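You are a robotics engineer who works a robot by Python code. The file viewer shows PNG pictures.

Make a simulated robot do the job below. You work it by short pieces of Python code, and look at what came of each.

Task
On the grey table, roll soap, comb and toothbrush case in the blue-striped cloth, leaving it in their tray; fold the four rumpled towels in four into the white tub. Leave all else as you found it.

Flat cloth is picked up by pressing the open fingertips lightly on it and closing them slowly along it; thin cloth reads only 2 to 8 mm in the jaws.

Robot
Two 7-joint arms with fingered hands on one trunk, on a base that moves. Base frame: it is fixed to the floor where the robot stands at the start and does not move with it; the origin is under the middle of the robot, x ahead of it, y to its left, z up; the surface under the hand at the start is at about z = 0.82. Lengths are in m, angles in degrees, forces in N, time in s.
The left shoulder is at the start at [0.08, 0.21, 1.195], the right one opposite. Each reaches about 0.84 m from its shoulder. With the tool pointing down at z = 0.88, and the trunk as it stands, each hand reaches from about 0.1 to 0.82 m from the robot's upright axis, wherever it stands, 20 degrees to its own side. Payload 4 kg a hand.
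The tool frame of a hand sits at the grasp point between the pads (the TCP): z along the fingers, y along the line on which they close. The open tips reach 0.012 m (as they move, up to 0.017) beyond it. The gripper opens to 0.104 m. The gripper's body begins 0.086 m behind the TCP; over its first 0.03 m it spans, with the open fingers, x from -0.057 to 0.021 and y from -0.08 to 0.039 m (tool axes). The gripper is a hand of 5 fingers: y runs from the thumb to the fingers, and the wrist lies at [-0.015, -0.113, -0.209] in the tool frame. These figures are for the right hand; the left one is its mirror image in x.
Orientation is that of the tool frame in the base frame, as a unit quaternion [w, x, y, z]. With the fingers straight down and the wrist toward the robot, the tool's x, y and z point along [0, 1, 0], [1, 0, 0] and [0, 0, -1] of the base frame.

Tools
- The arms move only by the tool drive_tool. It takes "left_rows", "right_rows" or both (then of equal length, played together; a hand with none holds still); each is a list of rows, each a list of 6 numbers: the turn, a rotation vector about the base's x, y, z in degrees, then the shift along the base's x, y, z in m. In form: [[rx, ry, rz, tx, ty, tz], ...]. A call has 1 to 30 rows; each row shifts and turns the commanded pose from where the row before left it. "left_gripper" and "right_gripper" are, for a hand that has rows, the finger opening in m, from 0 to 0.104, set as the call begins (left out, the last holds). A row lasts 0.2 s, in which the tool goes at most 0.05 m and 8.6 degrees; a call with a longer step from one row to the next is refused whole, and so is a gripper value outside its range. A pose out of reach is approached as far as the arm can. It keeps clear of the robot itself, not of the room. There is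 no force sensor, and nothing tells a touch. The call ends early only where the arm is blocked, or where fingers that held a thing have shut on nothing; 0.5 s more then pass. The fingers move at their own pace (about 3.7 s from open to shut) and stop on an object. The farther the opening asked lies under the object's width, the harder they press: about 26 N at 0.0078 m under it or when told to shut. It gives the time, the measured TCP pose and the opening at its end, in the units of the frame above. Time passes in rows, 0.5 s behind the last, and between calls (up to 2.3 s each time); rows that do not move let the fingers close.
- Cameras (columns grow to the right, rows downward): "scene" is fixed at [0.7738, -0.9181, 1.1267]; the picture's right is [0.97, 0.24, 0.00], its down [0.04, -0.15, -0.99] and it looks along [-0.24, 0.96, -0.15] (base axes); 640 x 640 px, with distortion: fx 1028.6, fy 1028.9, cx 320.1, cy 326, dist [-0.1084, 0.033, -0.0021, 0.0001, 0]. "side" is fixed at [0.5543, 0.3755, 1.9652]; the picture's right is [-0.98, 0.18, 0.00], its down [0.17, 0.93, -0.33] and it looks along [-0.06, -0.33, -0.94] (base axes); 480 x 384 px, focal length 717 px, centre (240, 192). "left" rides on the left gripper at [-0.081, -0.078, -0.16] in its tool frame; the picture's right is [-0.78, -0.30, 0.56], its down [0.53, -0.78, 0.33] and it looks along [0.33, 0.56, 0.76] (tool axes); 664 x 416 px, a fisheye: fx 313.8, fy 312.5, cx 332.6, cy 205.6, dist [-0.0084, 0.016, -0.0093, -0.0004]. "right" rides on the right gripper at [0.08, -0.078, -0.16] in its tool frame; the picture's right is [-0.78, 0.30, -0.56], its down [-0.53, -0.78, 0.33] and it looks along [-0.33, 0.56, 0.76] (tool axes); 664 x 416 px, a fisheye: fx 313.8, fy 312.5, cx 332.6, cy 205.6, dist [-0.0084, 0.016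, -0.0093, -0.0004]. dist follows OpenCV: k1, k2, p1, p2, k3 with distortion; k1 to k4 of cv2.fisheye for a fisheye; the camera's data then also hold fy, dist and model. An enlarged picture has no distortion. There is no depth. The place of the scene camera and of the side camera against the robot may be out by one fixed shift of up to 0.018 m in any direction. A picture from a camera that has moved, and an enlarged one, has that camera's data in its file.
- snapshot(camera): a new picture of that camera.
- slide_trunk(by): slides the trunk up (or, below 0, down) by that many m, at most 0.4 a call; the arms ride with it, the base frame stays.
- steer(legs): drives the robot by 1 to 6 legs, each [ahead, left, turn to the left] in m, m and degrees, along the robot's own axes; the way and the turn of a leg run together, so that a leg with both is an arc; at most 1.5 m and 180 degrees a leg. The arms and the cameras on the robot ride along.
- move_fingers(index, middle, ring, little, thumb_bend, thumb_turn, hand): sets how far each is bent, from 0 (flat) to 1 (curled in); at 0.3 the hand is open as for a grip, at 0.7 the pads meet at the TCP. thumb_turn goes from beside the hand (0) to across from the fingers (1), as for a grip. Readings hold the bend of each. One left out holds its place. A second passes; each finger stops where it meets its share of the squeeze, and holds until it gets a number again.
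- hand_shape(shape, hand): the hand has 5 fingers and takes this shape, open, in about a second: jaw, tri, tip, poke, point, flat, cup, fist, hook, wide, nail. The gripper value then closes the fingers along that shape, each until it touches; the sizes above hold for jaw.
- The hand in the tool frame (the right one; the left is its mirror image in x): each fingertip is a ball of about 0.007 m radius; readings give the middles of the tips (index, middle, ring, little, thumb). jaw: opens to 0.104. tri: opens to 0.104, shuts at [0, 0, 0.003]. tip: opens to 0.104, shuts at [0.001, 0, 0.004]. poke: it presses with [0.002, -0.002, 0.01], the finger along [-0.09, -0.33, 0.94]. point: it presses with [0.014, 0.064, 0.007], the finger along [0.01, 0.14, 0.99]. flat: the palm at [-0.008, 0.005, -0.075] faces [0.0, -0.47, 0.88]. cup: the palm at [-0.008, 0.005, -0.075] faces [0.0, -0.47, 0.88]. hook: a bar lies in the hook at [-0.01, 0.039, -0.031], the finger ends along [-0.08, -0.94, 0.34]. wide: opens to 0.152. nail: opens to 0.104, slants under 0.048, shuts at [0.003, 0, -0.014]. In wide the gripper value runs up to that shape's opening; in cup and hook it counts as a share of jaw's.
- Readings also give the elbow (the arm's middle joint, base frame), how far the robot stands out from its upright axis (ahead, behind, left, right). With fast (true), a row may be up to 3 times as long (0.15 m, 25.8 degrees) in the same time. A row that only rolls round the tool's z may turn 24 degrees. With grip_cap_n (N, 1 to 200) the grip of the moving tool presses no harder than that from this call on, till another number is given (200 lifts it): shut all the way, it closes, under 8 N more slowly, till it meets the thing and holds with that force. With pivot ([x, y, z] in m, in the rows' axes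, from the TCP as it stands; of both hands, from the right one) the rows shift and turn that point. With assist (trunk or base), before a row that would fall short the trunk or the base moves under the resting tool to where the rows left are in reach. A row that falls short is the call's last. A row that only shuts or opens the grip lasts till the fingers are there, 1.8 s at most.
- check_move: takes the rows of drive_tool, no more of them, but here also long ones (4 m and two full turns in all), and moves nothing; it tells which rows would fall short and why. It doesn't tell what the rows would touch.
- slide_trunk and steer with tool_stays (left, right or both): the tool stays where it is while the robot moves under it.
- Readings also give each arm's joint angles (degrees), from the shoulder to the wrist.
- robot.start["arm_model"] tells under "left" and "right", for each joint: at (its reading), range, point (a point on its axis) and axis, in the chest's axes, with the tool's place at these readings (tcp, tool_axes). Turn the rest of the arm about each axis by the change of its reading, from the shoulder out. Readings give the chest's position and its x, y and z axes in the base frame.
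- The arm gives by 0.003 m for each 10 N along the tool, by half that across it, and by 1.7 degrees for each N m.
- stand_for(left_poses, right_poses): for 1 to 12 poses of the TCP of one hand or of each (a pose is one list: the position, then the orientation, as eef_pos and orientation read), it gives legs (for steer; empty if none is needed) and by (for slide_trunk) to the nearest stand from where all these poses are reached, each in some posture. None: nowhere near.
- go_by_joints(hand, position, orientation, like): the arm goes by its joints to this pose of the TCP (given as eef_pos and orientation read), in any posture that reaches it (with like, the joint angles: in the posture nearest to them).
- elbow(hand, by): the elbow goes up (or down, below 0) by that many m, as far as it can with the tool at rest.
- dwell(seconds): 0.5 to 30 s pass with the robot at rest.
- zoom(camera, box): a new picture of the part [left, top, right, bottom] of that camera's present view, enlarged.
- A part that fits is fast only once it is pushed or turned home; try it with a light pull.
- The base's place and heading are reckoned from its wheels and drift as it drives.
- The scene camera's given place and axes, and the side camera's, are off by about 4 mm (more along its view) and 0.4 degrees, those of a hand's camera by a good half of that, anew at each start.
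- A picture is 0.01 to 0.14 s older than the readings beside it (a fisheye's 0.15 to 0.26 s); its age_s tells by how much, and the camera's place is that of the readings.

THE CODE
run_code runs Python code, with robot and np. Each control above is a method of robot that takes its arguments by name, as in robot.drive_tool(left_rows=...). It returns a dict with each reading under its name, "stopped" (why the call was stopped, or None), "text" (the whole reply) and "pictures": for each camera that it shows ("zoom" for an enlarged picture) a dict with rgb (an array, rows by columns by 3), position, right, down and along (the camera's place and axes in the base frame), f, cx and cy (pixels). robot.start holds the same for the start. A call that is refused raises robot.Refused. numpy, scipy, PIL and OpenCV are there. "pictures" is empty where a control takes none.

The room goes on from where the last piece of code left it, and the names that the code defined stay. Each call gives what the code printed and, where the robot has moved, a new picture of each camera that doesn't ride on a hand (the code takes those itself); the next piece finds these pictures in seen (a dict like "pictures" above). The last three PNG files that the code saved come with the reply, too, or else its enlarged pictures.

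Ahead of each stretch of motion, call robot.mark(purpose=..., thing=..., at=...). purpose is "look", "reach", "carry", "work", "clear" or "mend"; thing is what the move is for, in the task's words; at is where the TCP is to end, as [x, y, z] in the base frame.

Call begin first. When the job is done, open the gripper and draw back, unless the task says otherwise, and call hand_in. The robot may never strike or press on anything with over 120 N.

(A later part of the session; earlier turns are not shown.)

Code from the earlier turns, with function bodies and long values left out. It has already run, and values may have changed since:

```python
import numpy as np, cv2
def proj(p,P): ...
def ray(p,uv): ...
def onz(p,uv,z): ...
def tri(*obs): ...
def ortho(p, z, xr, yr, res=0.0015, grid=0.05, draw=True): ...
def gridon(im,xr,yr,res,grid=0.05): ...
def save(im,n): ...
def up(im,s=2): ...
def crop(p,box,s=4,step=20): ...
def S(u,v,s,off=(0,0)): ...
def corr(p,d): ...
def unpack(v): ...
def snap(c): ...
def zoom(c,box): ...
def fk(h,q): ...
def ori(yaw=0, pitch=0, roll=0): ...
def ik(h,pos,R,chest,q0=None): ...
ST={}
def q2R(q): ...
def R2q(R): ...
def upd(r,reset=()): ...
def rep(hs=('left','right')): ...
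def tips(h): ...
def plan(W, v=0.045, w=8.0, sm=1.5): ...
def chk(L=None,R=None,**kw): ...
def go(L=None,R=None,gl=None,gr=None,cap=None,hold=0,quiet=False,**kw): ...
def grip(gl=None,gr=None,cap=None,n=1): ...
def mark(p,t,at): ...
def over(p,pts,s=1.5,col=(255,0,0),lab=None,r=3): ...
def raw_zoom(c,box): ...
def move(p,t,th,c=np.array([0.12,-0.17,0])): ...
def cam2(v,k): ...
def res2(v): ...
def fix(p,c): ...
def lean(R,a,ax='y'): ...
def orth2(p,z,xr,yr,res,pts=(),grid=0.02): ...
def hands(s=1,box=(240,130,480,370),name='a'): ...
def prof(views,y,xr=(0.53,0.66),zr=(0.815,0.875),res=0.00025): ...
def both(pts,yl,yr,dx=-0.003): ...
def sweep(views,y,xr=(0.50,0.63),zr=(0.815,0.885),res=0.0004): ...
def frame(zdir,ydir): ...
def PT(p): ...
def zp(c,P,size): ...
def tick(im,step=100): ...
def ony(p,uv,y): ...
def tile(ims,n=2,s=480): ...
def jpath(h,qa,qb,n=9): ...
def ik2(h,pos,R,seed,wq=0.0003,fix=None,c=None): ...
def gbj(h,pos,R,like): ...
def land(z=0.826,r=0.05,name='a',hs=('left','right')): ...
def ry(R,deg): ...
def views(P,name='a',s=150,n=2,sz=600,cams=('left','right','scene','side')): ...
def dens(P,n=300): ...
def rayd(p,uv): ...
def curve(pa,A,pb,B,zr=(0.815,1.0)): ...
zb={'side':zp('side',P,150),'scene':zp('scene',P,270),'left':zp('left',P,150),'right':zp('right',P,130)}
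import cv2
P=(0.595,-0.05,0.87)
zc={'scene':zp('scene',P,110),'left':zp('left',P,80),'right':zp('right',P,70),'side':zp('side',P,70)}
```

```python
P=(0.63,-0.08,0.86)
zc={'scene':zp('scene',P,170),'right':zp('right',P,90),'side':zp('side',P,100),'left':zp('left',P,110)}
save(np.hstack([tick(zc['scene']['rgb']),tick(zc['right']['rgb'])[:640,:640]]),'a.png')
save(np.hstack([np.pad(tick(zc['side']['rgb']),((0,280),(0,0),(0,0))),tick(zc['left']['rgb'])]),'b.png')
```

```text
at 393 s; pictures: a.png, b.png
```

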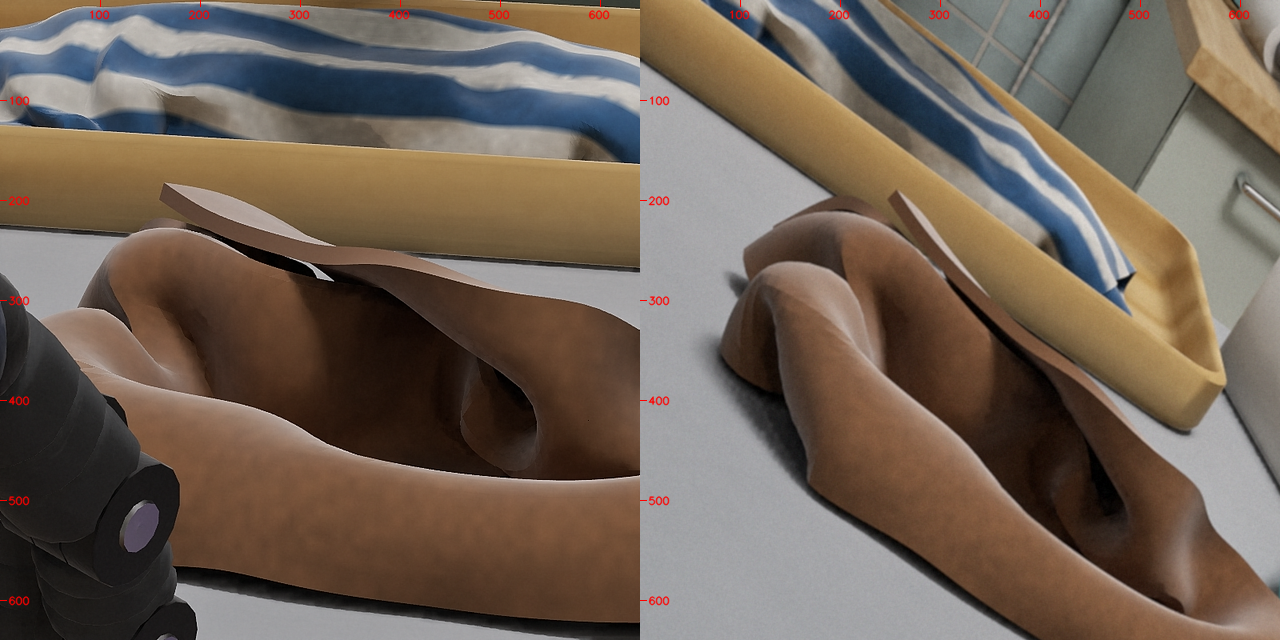

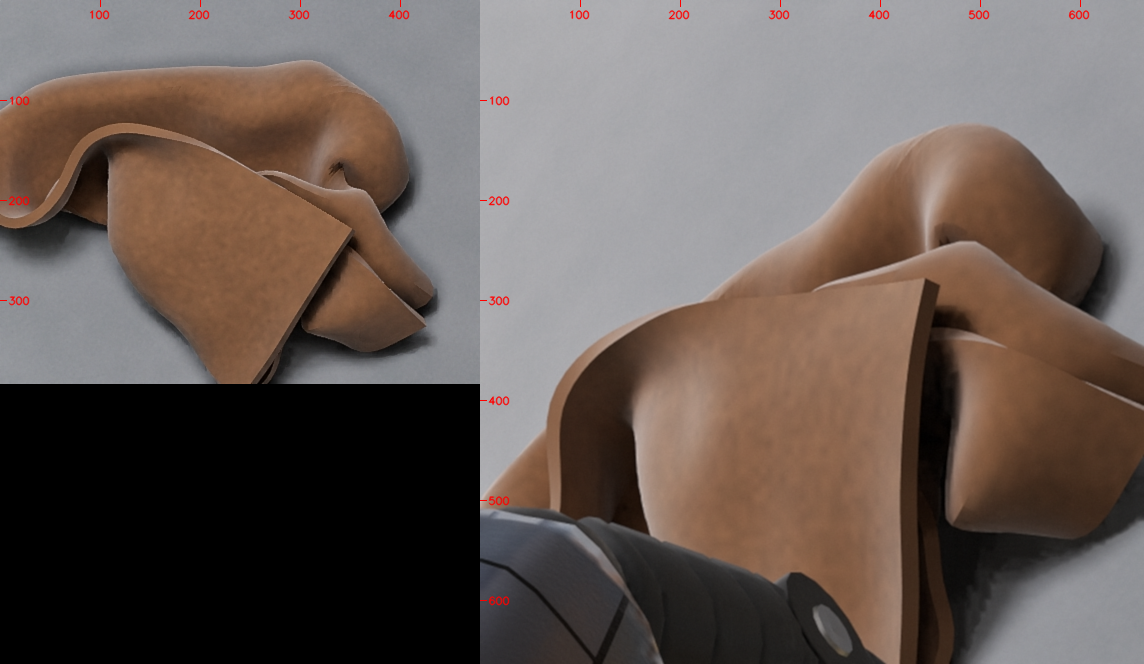

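```python
A=[(351,227),(310,205),(262,175),(220,152),(180,138),(140,130),(110,133),(85,155)]
C_=[(165,184),(200,204),(250,227),(300,242),(340,247),(380,250),(420,257),(460,272),(500,291),(560,299),(600,312),(640,330)]
E1=curve(zc['side'],A,zc['scene'],C_,zr=(0.83,0.90)); print()
# ridge crest
Rg=curve(zc['side'],[(365,193),(340,188),(300,176),(270,173)],zc['scene'],[(120,240),(150,229),(190,230),(230,247),(270,266),(330,281),(370,283)],zr=(0.83,0.90)); print()
Rim=curve(zc['side'],[(100,85),(200,82),(280,80)],zc['scene'],[(120,380),(260,410),(340,450),(450,475),(560,482),(640,478)],zr=(0.82,0.90))
```

```text
(351, 227) [ 0.5859 -0.0483  0.8807] 0.6
(310, 205) [ 0.6015 -0.062   0.8788] 0.4
(262, 175) [ 0.6194 -0.079   0.8789] 0.1
(220, 152) [ 0.6353 -0.0918  0.8811] 0.8
(180, 138) [ 0.6509 -0.1003  0.883 ] 0.3
(140, 130) [ 0.6673 -0.1077  0.8814] 0.5
(110, 133) [ 0.6803 -0.1099  0.8786] 0.7
(85, 155) [ 0.6925 -0.1035  0.8747] 0.5

(365, 193) [ 0.5779 -0.0661  0.8714] 3.7
(340, 188) [ 0.5879 -0.0687  0.8753] 0.5
(300, 176) [ 0.6038 -0.0768  0.8761] 0.4
(270, 173) [ 0.6162 -0.0817  0.8732] 0.4

(100, 85) [ 0.6851 -0.1465  0.8491] 0.8
(200, 82) [ 0.6415 -0.139   0.8511] 0.3
(280, 80) [ 0.6065 -0.1309  0.8571] 0.5
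at 393 s; pictures: none, as the robot has not moved
```

```python
def tcp_for_thumb(h,R,th,op):
    # TCP that puts the thumb tip centre at th, for opening op (jaw)
    return np.array(th)-R.apply([0,-(op/2+0.007),0.0035])
Rg_=ori(-8,50)
pre=tcp_for_thumb('left',Rg_,(0.557,-0.044,0.870),0.032); print(pre)
Lp=[((0.575,0.04,0.945),ori(-48,22)),((0.556,-0.04,0.91),ori(-12,46)),(pre,Rg_)]
chk(L=Lp)
```

```text
[ 0.56898517 -0.04568441  0.88986878]
14 rows: every row is in reach
left fingertips at the last pose, as now bent (base frame): [[0.597, -0.055, 0.919], [0.6, -0.038, 0.919], [0.6, -0.021, 0.923], [0.593, -0.005, 0.932], [0.544, -0.041, 0.855]]
at 393 s; pictures: scene, side
```

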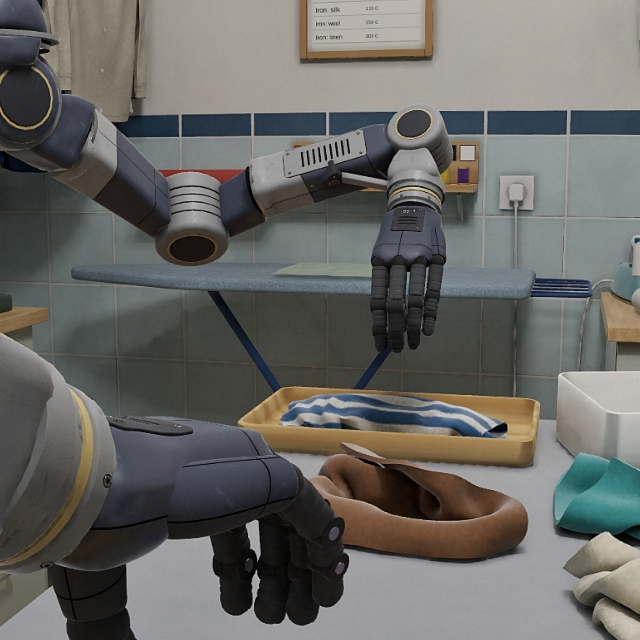

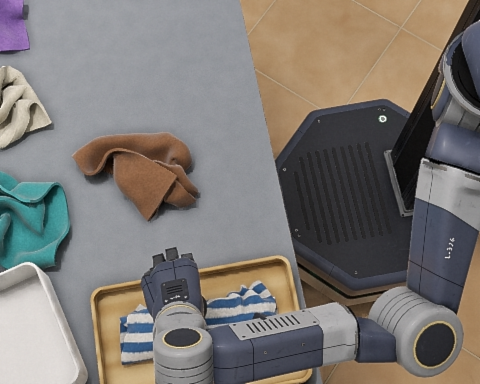

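```python
mark('reach','brown towel',[0.605,-0.048,0.889])
go(L=Lp,gl=0.032)
print(tips('left').round(4))
P=(0.585,-0.05,0.872)
save(tile([tick(zp('left',P,130)['rgb']),tick(zp('scene',P,130)['rgb'])],2,664),'a.png')
```

```text
left [ 0.5683 -0.0457  0.8896] err mm [-0.7 -0.  -0.3] deg [ 0.3 -0.   0.1] open 0.0297 q [79, -54, -36, 114, 72, -54, -115] elb [0.14, -0.204, 1.032]
[[ 0.5857 -0.0545  0.9053]
 [ 0.5873 -0.0375  0.9048]
 [ 0.5867 -0.0206  0.9079]
 [ 0.5818 -0.0048  0.9171]
 [ 0.5559 -0.044   0.869 ]]
at 396 s; pictures: scene, side, a.png
```

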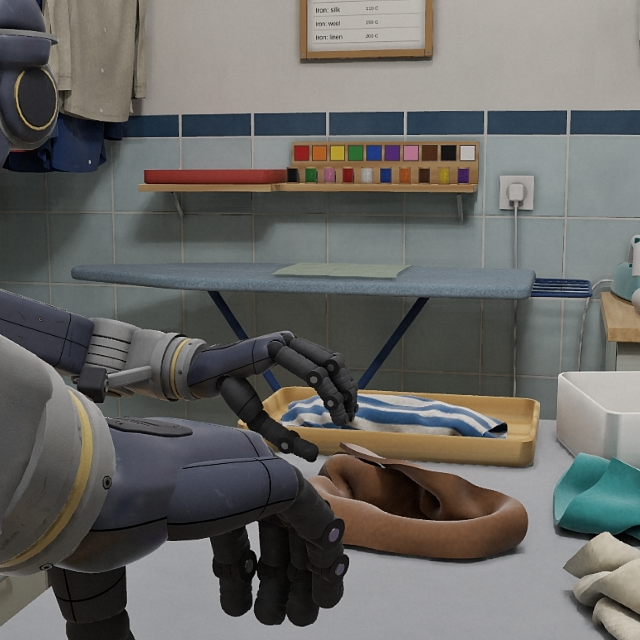

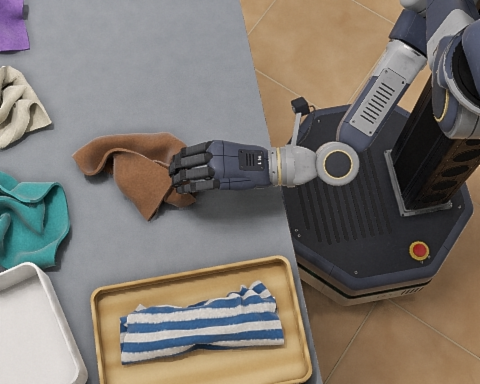

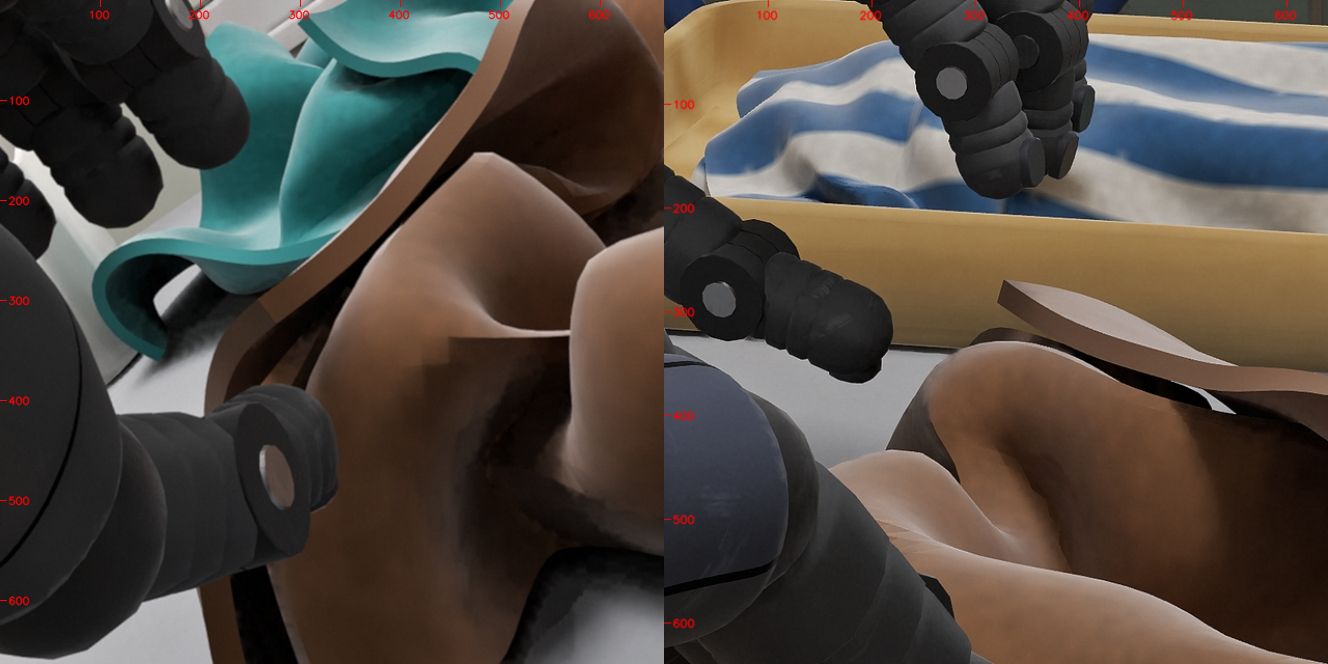

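```python
p1=tcp_for_thumb('left',Rg_,(0.566,-0.048,0.881),0.030); p2=tcp_for_thumb('left',Rg_,(0.576,-0.049,0.880),0.030); p3=tcp_for_thumb('left',Rg_,(0.578,-0.049,0.868),0.030)
go(L=[(p1,None),(p2,None),(p3,None)],v=0.008,sm=0.5)
print(tips('left').round(4))
P=(0.588,-0.05,0.872)
save(tile([tick(zp('left',P,130)['rgb']),tick(zp('scene',P,130)['rgb'])],2,664),'a.png')
```

```text
left [ 0.5889 -0.0502  0.8876] err mm [-0.4  0.4  0.5] deg [ 0.2 -0.1 -0. ] open 0.0297 q [79, -51, -41, 111, 71, -49, -113] elb [0.14, -0.192, 1.016]
[[ 0.6063 -0.059   0.9033]
 [ 0.6079 -0.042   0.9028]
 [ 0.6073 -0.0251  0.9059]
 [ 0.6025 -0.0093  0.9151]
 [ 0.5766 -0.0485  0.867 ]]
at 398 s; pictures: scene, side, a.png
```

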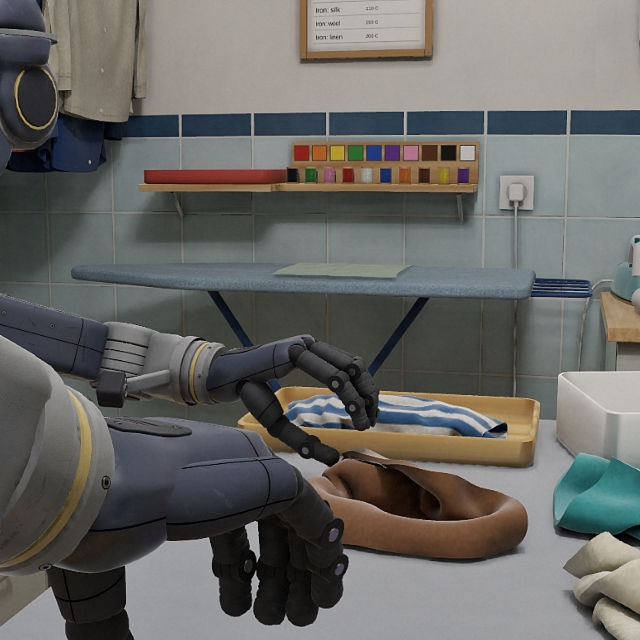

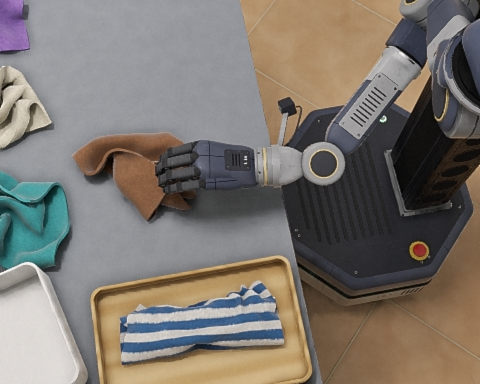

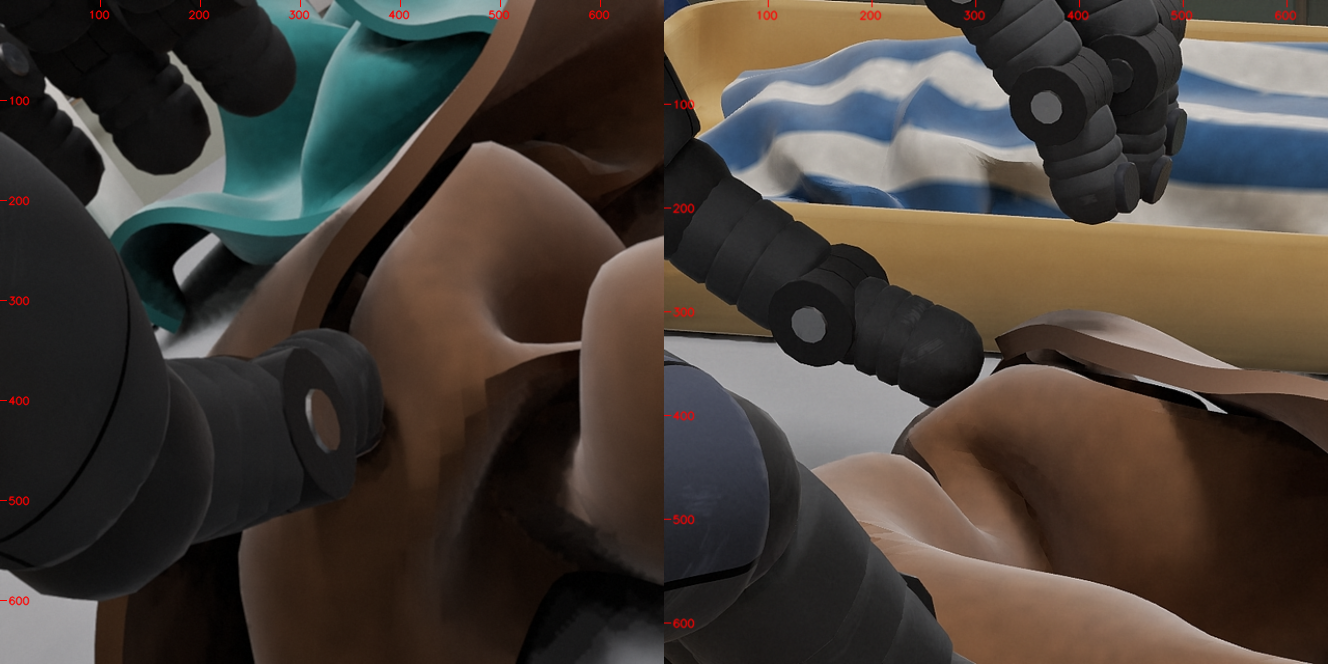

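```python
p1=tcp_for_thumb('left',Rg_,(0.581,-0.049,0.874),0.030); p2=tcp_for_thumb('left',Rg_,(0.586,-0.049,0.884),0.030)
go(L=[(p1,None),(p2,None)],v=0.005,sm=0.5)
print(tips('left').round(4))
P=(0.592,-0.05,0.88)
save(tile([tick(zp('left',P,130)['rgb']),tick(zp('scene',P,130)['rgb'])],2,664),'a.png')
```

```text
left [ 0.5972 -0.0497  0.9034] err mm [-0.1  0.9  0.3] deg [ 0.3 -0.1 -0.1] open 0.0297 q [80, -51, -44, 113, 66, -48, -109] elb [0.144, -0.192, 1.016]
[[ 0.6145 -0.0585  0.9191]
 [ 0.6162 -0.0416  0.9186]
 [ 0.6156 -0.0246  0.9217]
 [ 0.6108 -0.0089  0.9309]
 [ 0.5849 -0.0479  0.8828]]
at 400 s; pictures: scene, side, a.png
```

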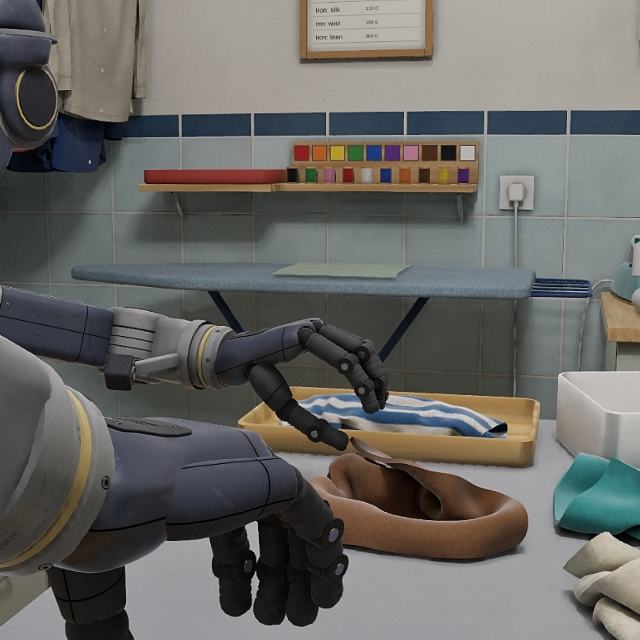

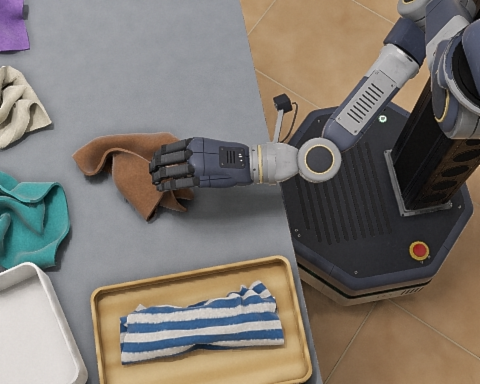

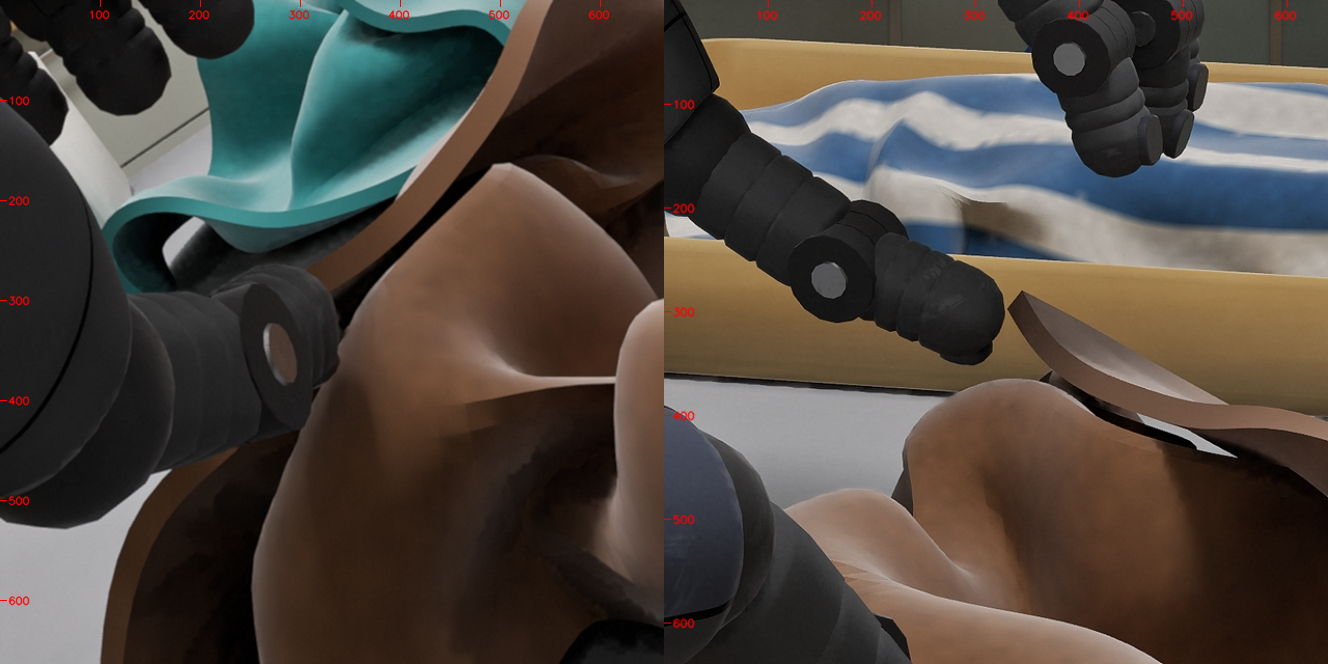

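```python
p1=tcp_for_thumb('left',Rg_,(0.594,-0.049,0.886),0.030); p2=tcp_for_thumb('left',Rg_,(0.602,-0.049,0.882),0.030)
go(L=[(p1,None),(p2,None)],v=0.005,sm=0.5)
print(tips('left').round(4))
P=(0.602,-0.05,0.885)
save(tile([tick(zp('left',P,130)['rgb']),tick(zp('scene',P,130)['rgb'])],2,664),'a.png')
```

```text
left [ 0.613  -0.0503  0.9015] err mm [-0.3  0.3  0.4] deg [ 0.2  0.  -0.1] open 0.0297 q [84, -50, -48, 110, 64, -47, -108] elb [0.157, -0.191, 1.01]
[[ 0.6304 -0.0591  0.9172]
 [ 0.632  -0.0421  0.9167]
 [ 0.6314 -0.0252  0.9198]
 [ 0.6267 -0.0094  0.9289]
 [ 0.6006 -0.0486  0.8809]]
at 401 s; pictures: scene, side, a.png
```

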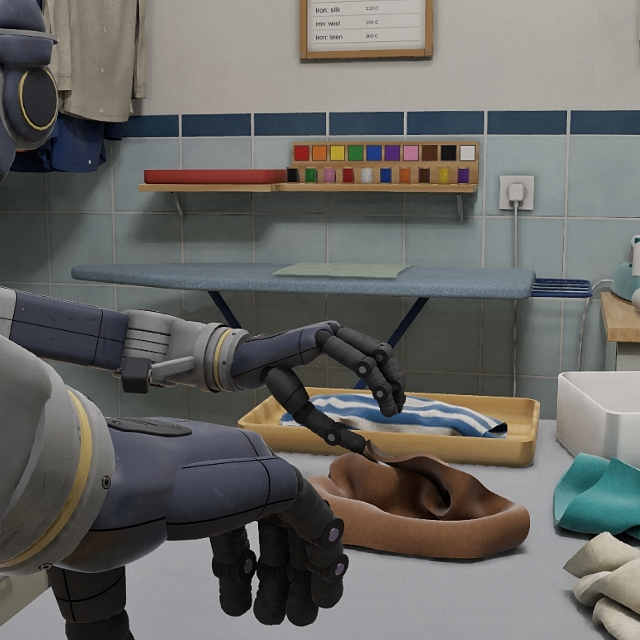

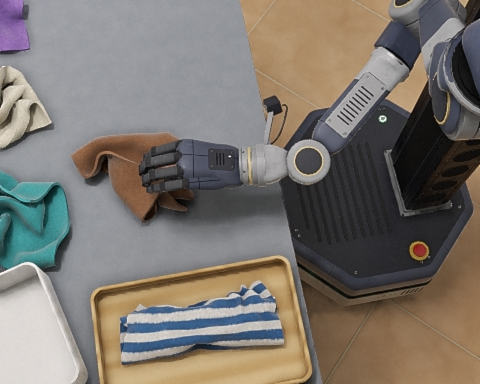

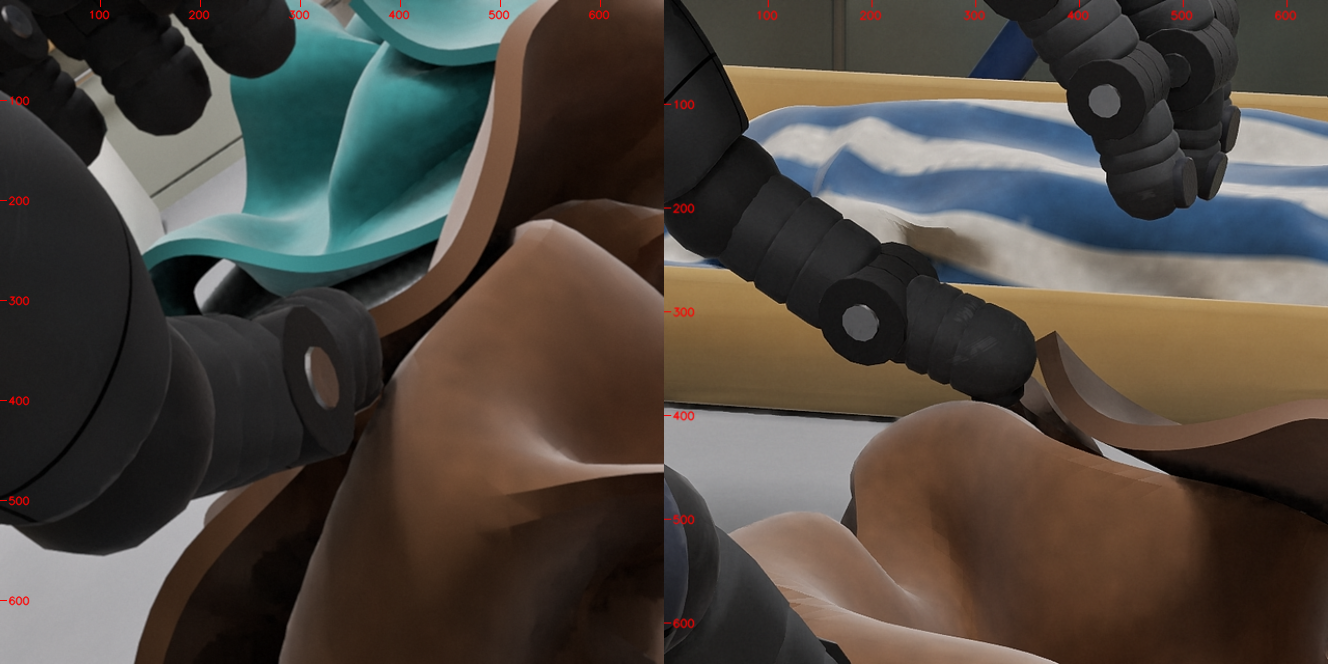

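```python
Rg_=ori(42,45)
pre=tcp_for_thumb('left',Rg_,(0.618,-0.122,0.872),0.036); print(pre)
Lp=[((0.596,-0.052,0.908),None),((0.595,-0.09,0.915),ori(15,48)),(pre,Rg_)]
chk(L=Lp+[(pre+[0.035,0.035,-0.004],None)],v=0.02)
```

```text
[ 0.62929788 -0.11182734  0.89215254]
12 rows: left hand would fall short: row 5, 6, 7, 8, 9 (row 5: the arm would meet the robot's body; short by 0.009 m and 6.0 degrees; another posture of the arm reaches the last pose; with assist the robot looks for a place from which the rows are in reach)
left fingertips at the last pose, as now bent (base frame): [[0.682, -0.068, 0.902], [0.671, -0.055, 0.902], [0.658, -0.044, 0.905], [0.643, -0.039, 0.915], [0.653, -0.086, 0.869]]
at 401 s; pictures: scene, side
```

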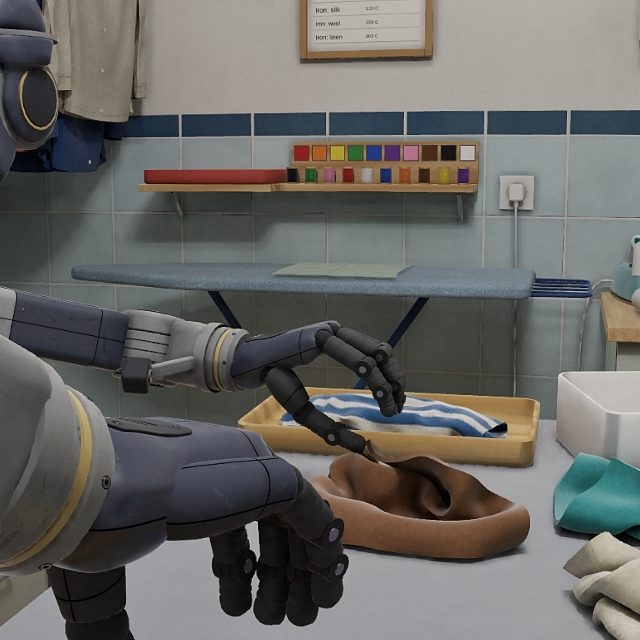

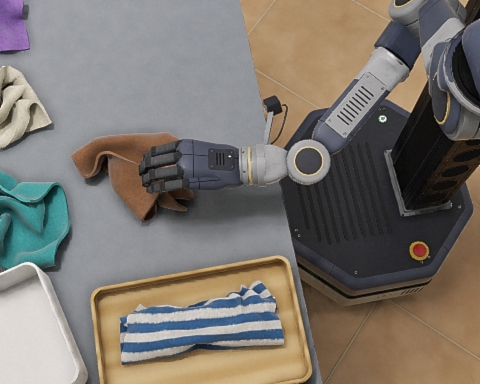

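```python
for h,yw,pt,P in [('left',35,42,(0.655,-0.085,0.885)),('left',25,40,(0.655,-0.085,0.885)),('right',55,42,(0.65,-0.085,0.885))]:
    for q2 in (20,40,60):
        q,e,el=ik2(h,np.array(P),ori(yw,pt),[10,q2,-60,90,20,-70,60] if h=='left' else [20,q2,-40,90,40,-40,-40],fix=(1,q2))
        print(h,yw,pt,q.round(0),round(e,4),el.round(2))
```

```text
left 35 42 [-10.  20. -43.  82. -65. -90.  83.] 0.0 [0.29 0.04 0.91]
left 35 42 [   9.   40.  -85.   82.  -38. -107.   96.] 0.0 [0.39 0.09 0.96]
left 35 42 [   6.   60. -107.   82.   -7. -114.  116.] 0.0 [0.46 0.09 1.05]
left 25 40 [ 14.  20. -68.  91. -57. -83.  80.] 0.0 [0.29 0.08 0.91]
left 25 40 [ 20.  40. -94.  91. -37. -98.  94.] 0.0 [0.37 0.13 0.97]
left 25 40 [  15.   60. -110.   91.  -12. -106.  112.] 0.0 [0.45 0.13 1.05]
right 55 42 [ 21.  20. -50.  84.  70. -32. -56.] 0.0 [ 0.28 -0.43  0.91]
right 55 42 [ 36.  40. -87.  84.  80. -11. -41.] 0.0 [ 0.34 -0.51  0.96]
right 55 42 [  33.   60. -108.   84.   99.    9.  -37.] 0.0001 [ 0.41 -0.54  1.05]
at 401 s; pictures: none, as the robot has not moved
```

```python
mark('clear','brown towel',[0.58,0.0,1.0])
Lp=[((0.597,-0.05,0.907),None),((0.58,-0.03,0.95),ori(-12,42)),((0.58,-0.01,1.0),ori(-18,35))]
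chk(L=Lp,v=0.035)
go(L=Lp,v=0.035)
ch=np.array(ST['chest position']); q0=np.array(ST['left_joint angles'],float)
for t,yw,pt in [((0.60,0.04,1.02),-40,25),((0.62,0.05,1.05),-45,25),((0.58,0.04,1.03),-30,20)]:
    for q2 in (30,50,70):
        q,e1,el=ik2('left',np.array(t),ori(yw,pt),[60,q2,-80,120,50,-80,-10],fix=(1,q2))
        P=jpath('left',q0,q)
        print(t,yw,q.round(0),round(e1,4),'zmin',P[:,2].min().round(3),P[4].round(2),el.round(2))
```

```text
5 rows: every row is in reach
left fingertips at the last pose, as now bent (base frame): [[0.598, -0.022, 1.01], [0.603, -0.006, 1.01], [0.607, 0.011, 1.014], [0.606, 0.026, 1.025], [0.563, -0.004, 0.984]]
left [ 0.579  -0.0097  1.0001] err mm [-1.   0.3  0.1] deg [ 0.3  0.1 -0.1] open 0.0297 q [103, -32, -79, 133, 24, -79, -53] elb [0.217, -0.12, 0.942]
(0.6, 0.04, 1.02) -40 [ 51.  30. -29. 113.  63. -88. -30.] 0.0001 zmin 0.918 [0.55 0.01 0.92] [0.28 0.15 0.93]
(0.6, 0.04, 1.02) -40 [ 78.  50. -67. 113.  78. -63. -22.] 0.0 zmin 0.959 [0.57 0.01 0.96] [0.23 0.26 1.  ]
(0.6, 0.04, 1.02) -40 [ 83.  70. -84. 113.  91. -43. -19.] 0.0 zmin 0.98 [ 0.58 -0.    0.98] [0.21 0.32 1.09]
(0.62, 0.05, 1.05) -45 [  29.   37.   -2.  105.   60. -101.  -37.] 0.0014 zmin 0.885 [0.53 0.05 0.88] [0.34 0.12 0.94]
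(0.62, 0.05, 1.05) -45 [ 65.  50. -51. 105.  82. -75. -28.] 0.0 zmin 0.931 [0.57 0.02 0.93] [0.28 0.25 0.99]
(0.62, 0.05, 1.05) -45 [ 77.  70. -74. 105.  99. -53. -28.] 0.0 zmin 0.958 [0.58 0.   0.96] [0.24 0.32 1.09]
(0.58, 0.04, 1.03) -30 [ 47.  30. -28. 122.  51. -94. -17.] 0.0001 zmin 0.926 [0.53 0.02 0.93] [0.28 0.15 0.93]
(0.58, 0.04, 1.03) -30 [ 76.  50. -65. 122.  64. -71.  -2.] 0.0 zmin 0.965 [0.56 0.02 0.97] [0.24 0.26 0.99]
(0.58, 0.04, 1.03) -30 [ 83.  70. -80. 122.  72. -52.   7.] 0.0 zmin 0.984 [0.57 0.02 0.99] [0.21 0.32 1.09]
at 402 s; pictures: scene, side
```

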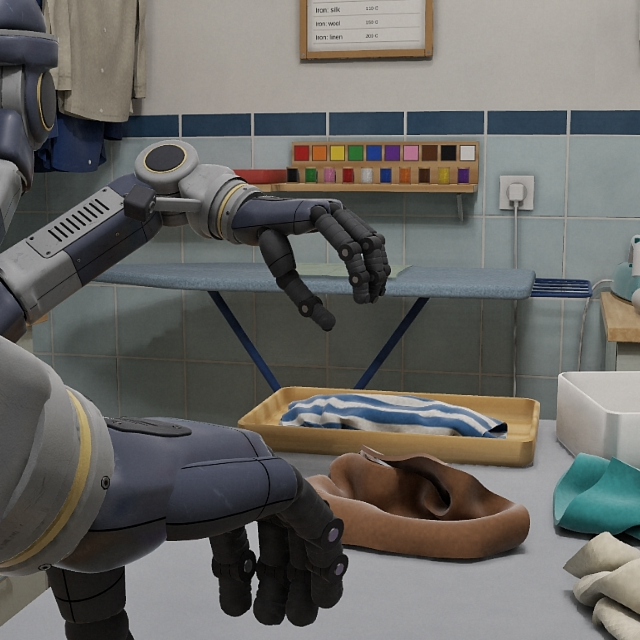

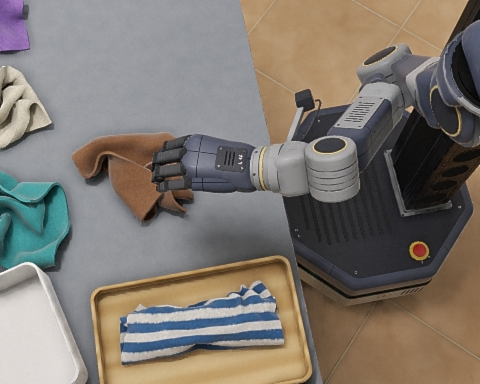

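```python
r=gbj('left',(0.60,0.04,1.02),ori(-40,25),[81,60,-76,113,85,-52,-20])
P=(0.70,-0.11,0.855)
zc={'scene':zp('scene',P,200),'left':zp('left',P,130),'side':zp('side',P,110),'right':zp('right',P,100)}
save(np.hstack([tick(zc['scene']['rgb']),tick(zc['right']['rgb'])[:640,:640]]),'a.png')
save(np.hstack([np.pad(tick(zc['side']['rgb']),((0,280),(0,0),(0,0))),tick(zc['left']['rgb'])]),'b.png')
```

```text
Traceback (most recent call last):
  File "code167", line 1, in <module>
    r=gbj('left',(0.60,0.04,1.02),ori(-40,25),[81,60,-76,113,85,-52,-20])
  File "code103", line 3, in gbj
    r=robot.go_by_joints(hand=h,position=[float(x) for x in pos],orientation=[float(x) for x in R2q(R)],like=[float(x) for x in like])
Refused: it found no way there; nothing moved
at 402 s; pictures: scene, side
```

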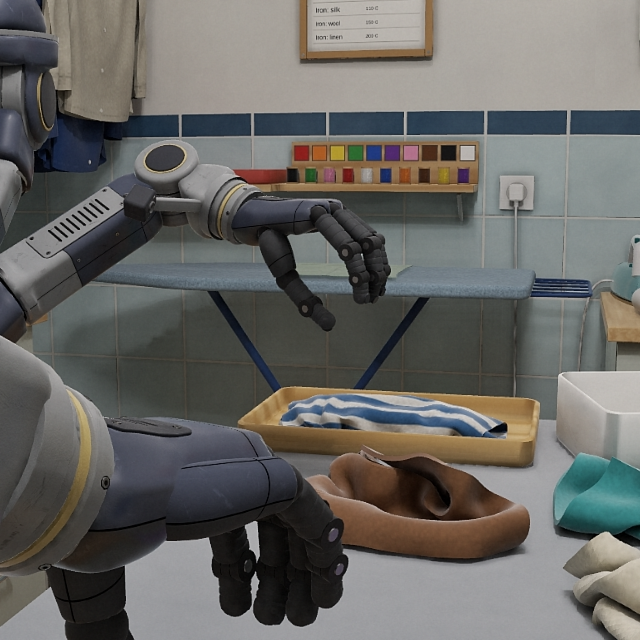

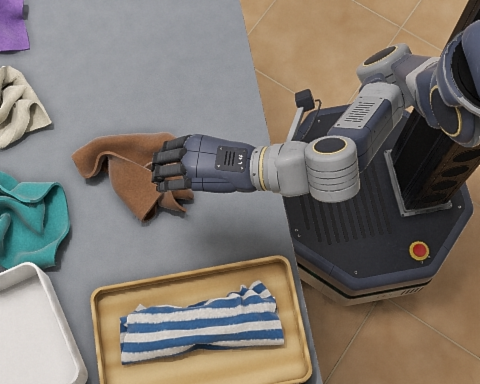

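```python
ok=False
for t,yw,pt,q2 in [((0.60,0.04,1.02),-40,25,75),((0.58,0.02,1.02),-25,25,70),((0.58,0.04,1.0),-30,20,80),((0.56,0.0,1.0),-20,15,70),((0.60,0.04,0.98),-30,25,70),((0.58,0.0,0.98),-20,25,50)]:
    q,e1,el=ik2('left',np.array(t),ori(yw,pt),[80,q2,-80,120,70,-60,-10],fix=(1,q2))
    print(t,q.round(0),jpath('left',q0,q)[:,2].min().round(3))
    try:
        r=gbj('left',t,ori(yw,pt),q); ok=True; break
    except robot.Refused as e: print('refused',e)
```

```text
(0.6, 0.04, 1.02) [ 84.  75. -88. 113.  94. -38. -20.] 0.983
refused it found no way there; nothing moved
(0.58, 0.02, 1.02) [ 84.  70. -89. 128.  53. -44.  24.] 0.995
refused it found no way there; nothing moved
(0.58, 0.04, 1.0) [ 85.  80. -94. 122.  70. -36.  12.] 0.987
refused it found no way there; nothing moved
(0.56, 0.0, 1.0) [ 73.  70. -87. 130.  46. -62.  38.] 0.977
refused it found no way there; nothing moved
(0.6, 0.04, 0.98) [ 86.  70. -96. 118.  66. -32.   4.] 0.975
refused it found no way there; nothing moved
(0.58, 0.0, 0.98) [ 83.  50. -94. 129.  32. -53.  25.] 0.98
refused it found no way there; nothing moved
at 402 s; pictures: scene, side
```

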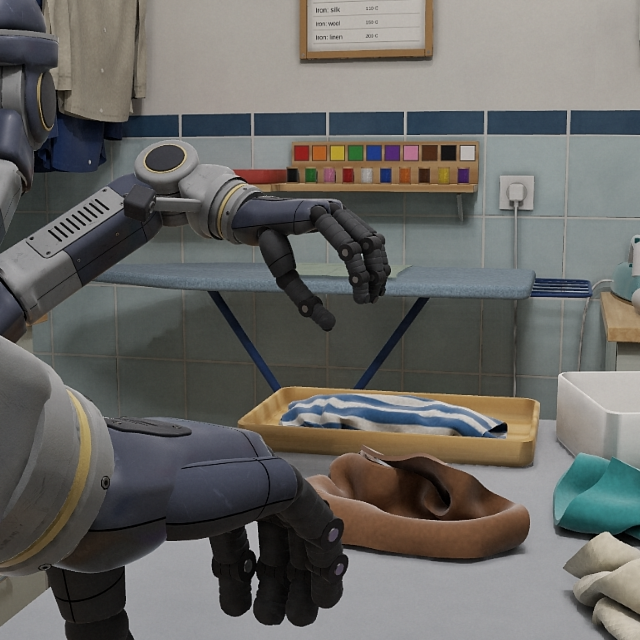

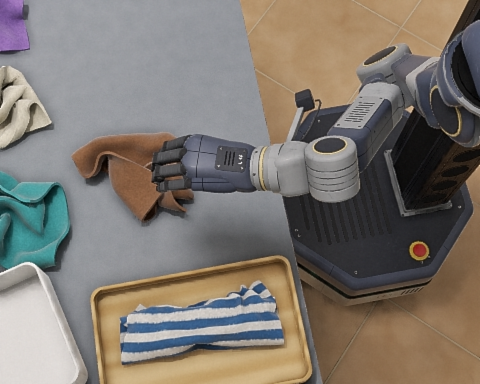

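```python
r=robot.elbow(hand='left',by=-0.06); upd(r); rep(); print(r['text'][:200])
```

```text
left [ 0.5796 -0.01    1.0007] err mm [-0.4  0.   0.7] deg [ 0.1 -0.  -0.2] open 0.0297 q [85, -7, -73, 133, 28, -67, -29] elb [0.176, 0.004, 0.897]
right [ 0.6394 -0.5489  0.9297] err mm [-0.6  1.1 -0.3] deg [-0.2 -0.1 -0.2] open 0.0484 q [48, 57, -18, 45, 76, -110, -91] elb [0.353, -0.561, 1.014]
t: 403.6
left_eef_pos: [0.5796, -0.01, 1.0007]
left_orientation: [0.243, 0.772, 0.559, 0.177]
left_opening: 0.0297
left_shape: jaw
left_bend: [0.58, 0.58, 0.58, 0.57, 0.59, 1.0]
left_fingertips: [[-0.
at 404 s; pictures: scene, side
```

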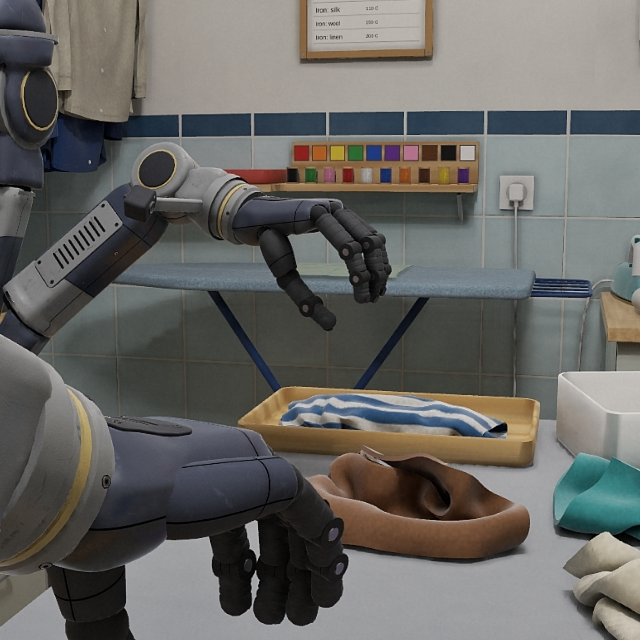

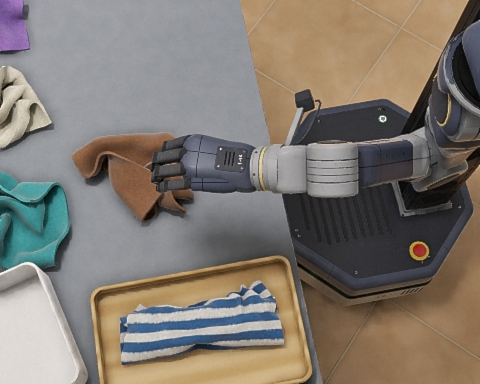

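```python
try:
    r=gbj('left',(0.60,0.04,1.02),ori(-40,25),[81,60,-76,113,85,-52,-20])
except robot.Refused as e: print('refused',e)
P=(0.70,-0.11,0.855)
zc={'scene':zp('scene',P,200),'left':zp('left',P,130),'side':zp('side',P,110),'right':zp('right',P,100)}
save(np.hstack([tick(zc['scene']['rgb']),tick(zc['right']['rgb'])[:640,:640]]),'a.png')
save(np.hstack([np.pad(tick(zc['side']['rgb']),((0,280),(0,0),(0,0))),tick(zc['left']['rgb'])]),'b.png')
```

```text
left [0.5999 0.0407 1.0201] err mm [0. 0. 0.] deg [0. 0. 0.] open 0.0297 q [82, 60, -76, 114, 84, -53, -19] elb [0.216, 0.299, 1.038]
right [ 0.6395 -0.5484  0.9301] err mm [-0.5  1.6  0.1] deg [-0.2 -0.2 -0.2] open 0.0484 q [48, 57, -18, 45, 76, -110, -91] elb [0.353, -0.561, 1.014]
at 406 s; pictures: scene, side, a.png, b.png
```

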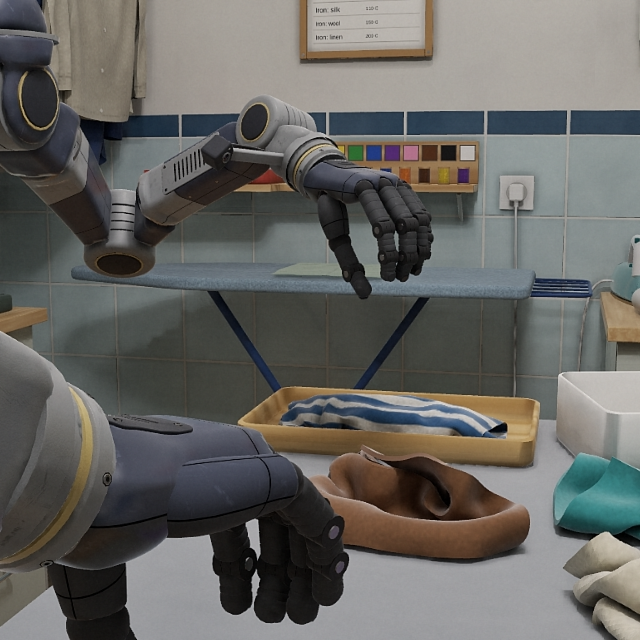

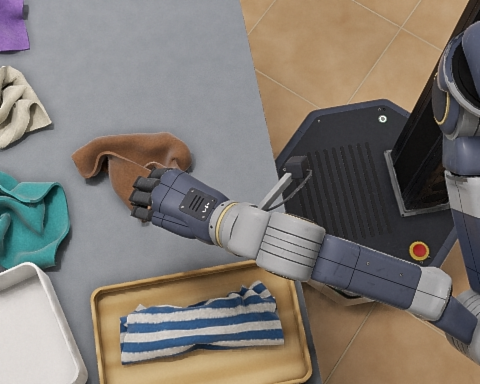

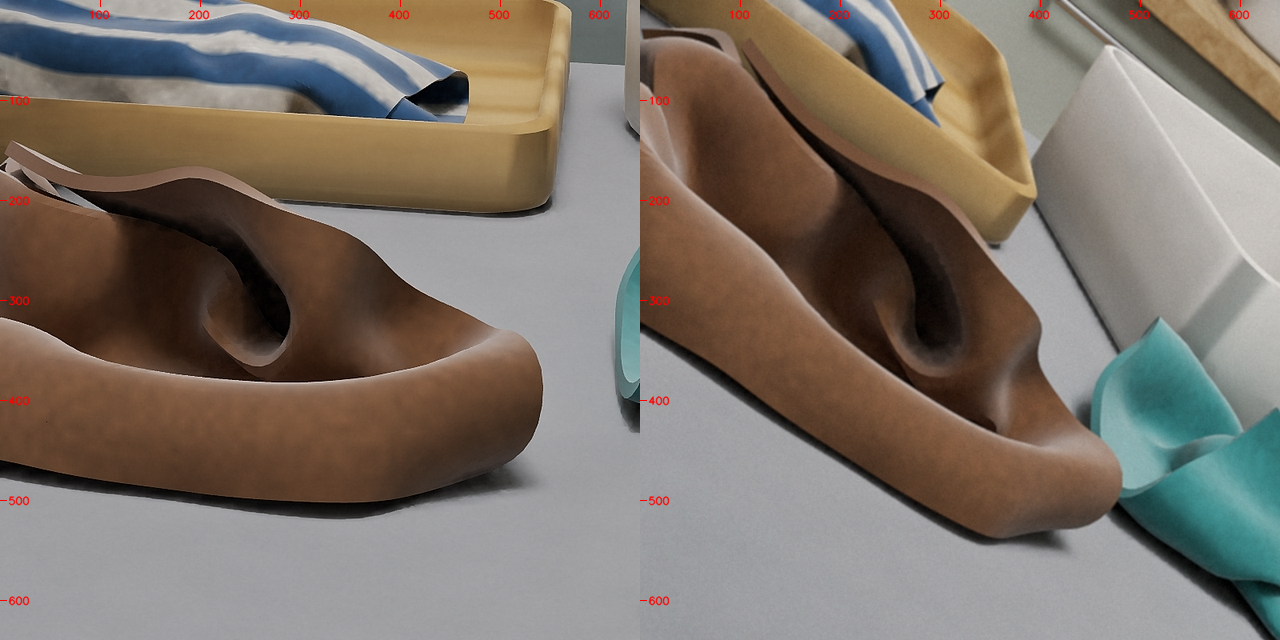

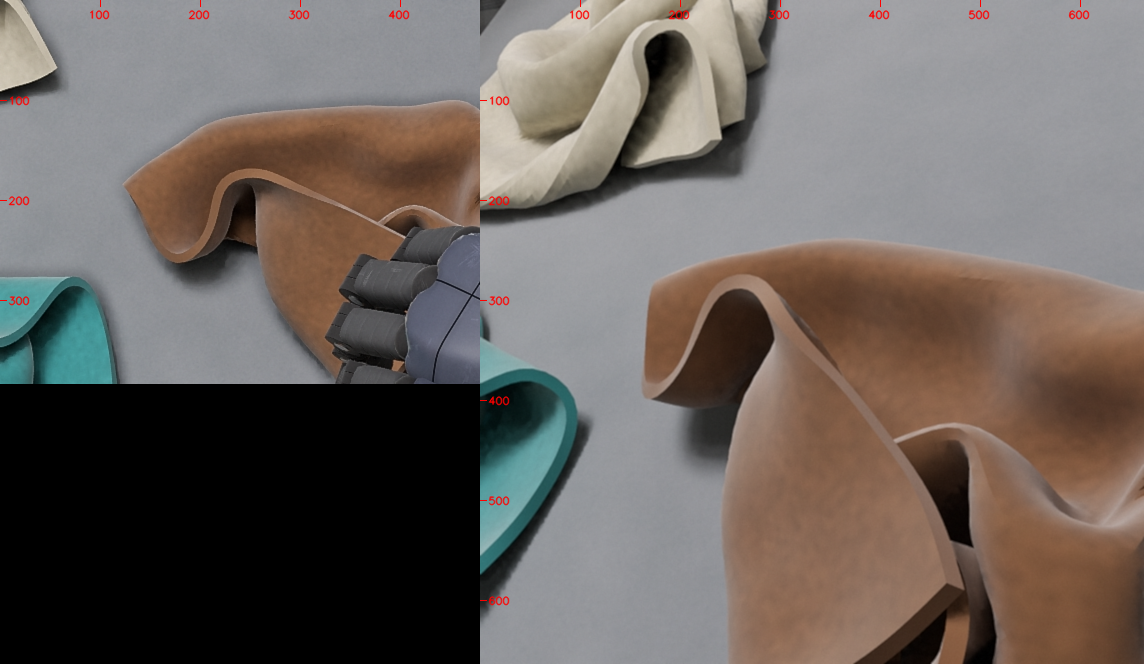

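```python
A=[(380,224),(330,201),(290,181),(255,172),(228,180),(215,210),(203,243),(180,260),(160,245),(142,215),(125,186)]
C_=[(15,142),(60,168),(110,178),(160,173),(195,167),(230,178),(265,198),(300,212),(345,230),(380,258),(415,290),(460,313),(505,330),(530,342),(543,380),(535,440)]
E1=curve(zc['side'],A,zc['scene'],C_,zr=(0.83,0.90)); print()
B_=[(468,585),(450,510),(415,440),(350,365),(300,305),(262,278),(230,300),(205,360),(175,393),(163,380),(168,320),(172,285)]
curve(zc['side'],A,zc['left'],B_,zr=(0.83,0.90));
d=np.linalg.norm(np.diff(np.vstack([[0.60,-0.047,0.88],E1]),axis=0),axis=1); print(np.cumsum(d).round(3))
```

```text
(380, 224) [ 0.6362 -0.0725  0.8782] 0.2
(330, 201) [ 0.6569 -0.0853  0.8849] 0.9
(290, 181) [ 0.6736 -0.0974  0.8877] 0.6
(255, 172) [ 0.6894 -0.1065  0.8839] 0.3
(228, 180) [ 0.7029 -0.1068  0.8793] 0.8
(215, 210) [ 0.7119 -0.0969  0.87  ] 0.2
(203, 243) [ 0.721  -0.0862  0.8584] 0.1
(180, 260) [ 0.7338 -0.0828  0.8507] 0.4
(160, 245) [ 0.7423 -0.0919  0.8511] 0.8
(142, 215) [ 0.7485 -0.1073  0.8544] 0.2
(125, 186) [ 0.7544 -0.1225  0.8568] 0.0

(380, 224) [ 0.6359 -0.0709  0.8823] 0.3
(330, 201) [ 0.6567 -0.084   0.8879] 0.4
(290, 181) [ 0.6723 -0.092   0.9   ] 2.0
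(255, 172) [ 0.6887 -0.1037  0.8902] 8.7
(228, 180) [ 0.7064 -0.1184  0.8528] 0.2
(215, 210) [ 0.7084 -0.0862  0.8949] 0.4
(203, 243) [ 0.7185 -0.0789  0.876 ] 0.7
(180, 260) [ 0.7339 -0.083   0.8502] 0.4
(160, 245) [ 0.7443 -0.0972  0.8384] 0.7
(142, 215) [ 0.7524 -0.1173  0.8312] 0.5
(125, 186) [ 0.7591 -0.1344  0.83  ] 5.5
[0.044 0.07  0.09  0.109 0.123 0.14  0.158 0.173 0.186 0.202 0.219]
at 406 s; pictures: none, as the robot has not moved
```

```python
mark('reach','brown towel',[0.736,-0.102,0.846])
Rg_=ori(45,-8)
Rp=[((0.68,-0.35,0.96),ori(58,8)),((0.735,-0.115,0.935),ori(46,-7)),((0.736,-0.102,0.885),Rg_)]
chk(R=Rp+[((0.736,-0.102,0.846),None)])
go(R=Rp,gr=0.038)
land(z=0.848,r=0.06,hs=('right',))
save(tile([zp('left',(0.735,-0.10,0.86),120)['rgb'],zp('scene',(0.735,-0.10,0.86),200)['rgb']],2,600),'b.png')
```

```text
14 rows: every row is in reach
right fingertips at the last pose, as now bent (base frame): [[0.752, -0.074, 0.838], [0.765, -0.086, 0.838], [0.778, -0.097, 0.841], [0.79, -0.105, 0.853], [0.712, -0.124, 0.848]]
right [ 0.7355 -0.1012  0.8853] err mm [-0.5  0.8  0.3] deg [-0.3  0.  -0.1] open 0.0367 q [-9, 62, -38, 47, 38, -72, -9] elb [0.454, -0.351, 1.038]
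at 410 s; pictures: scene, side, a.png, b.png
```

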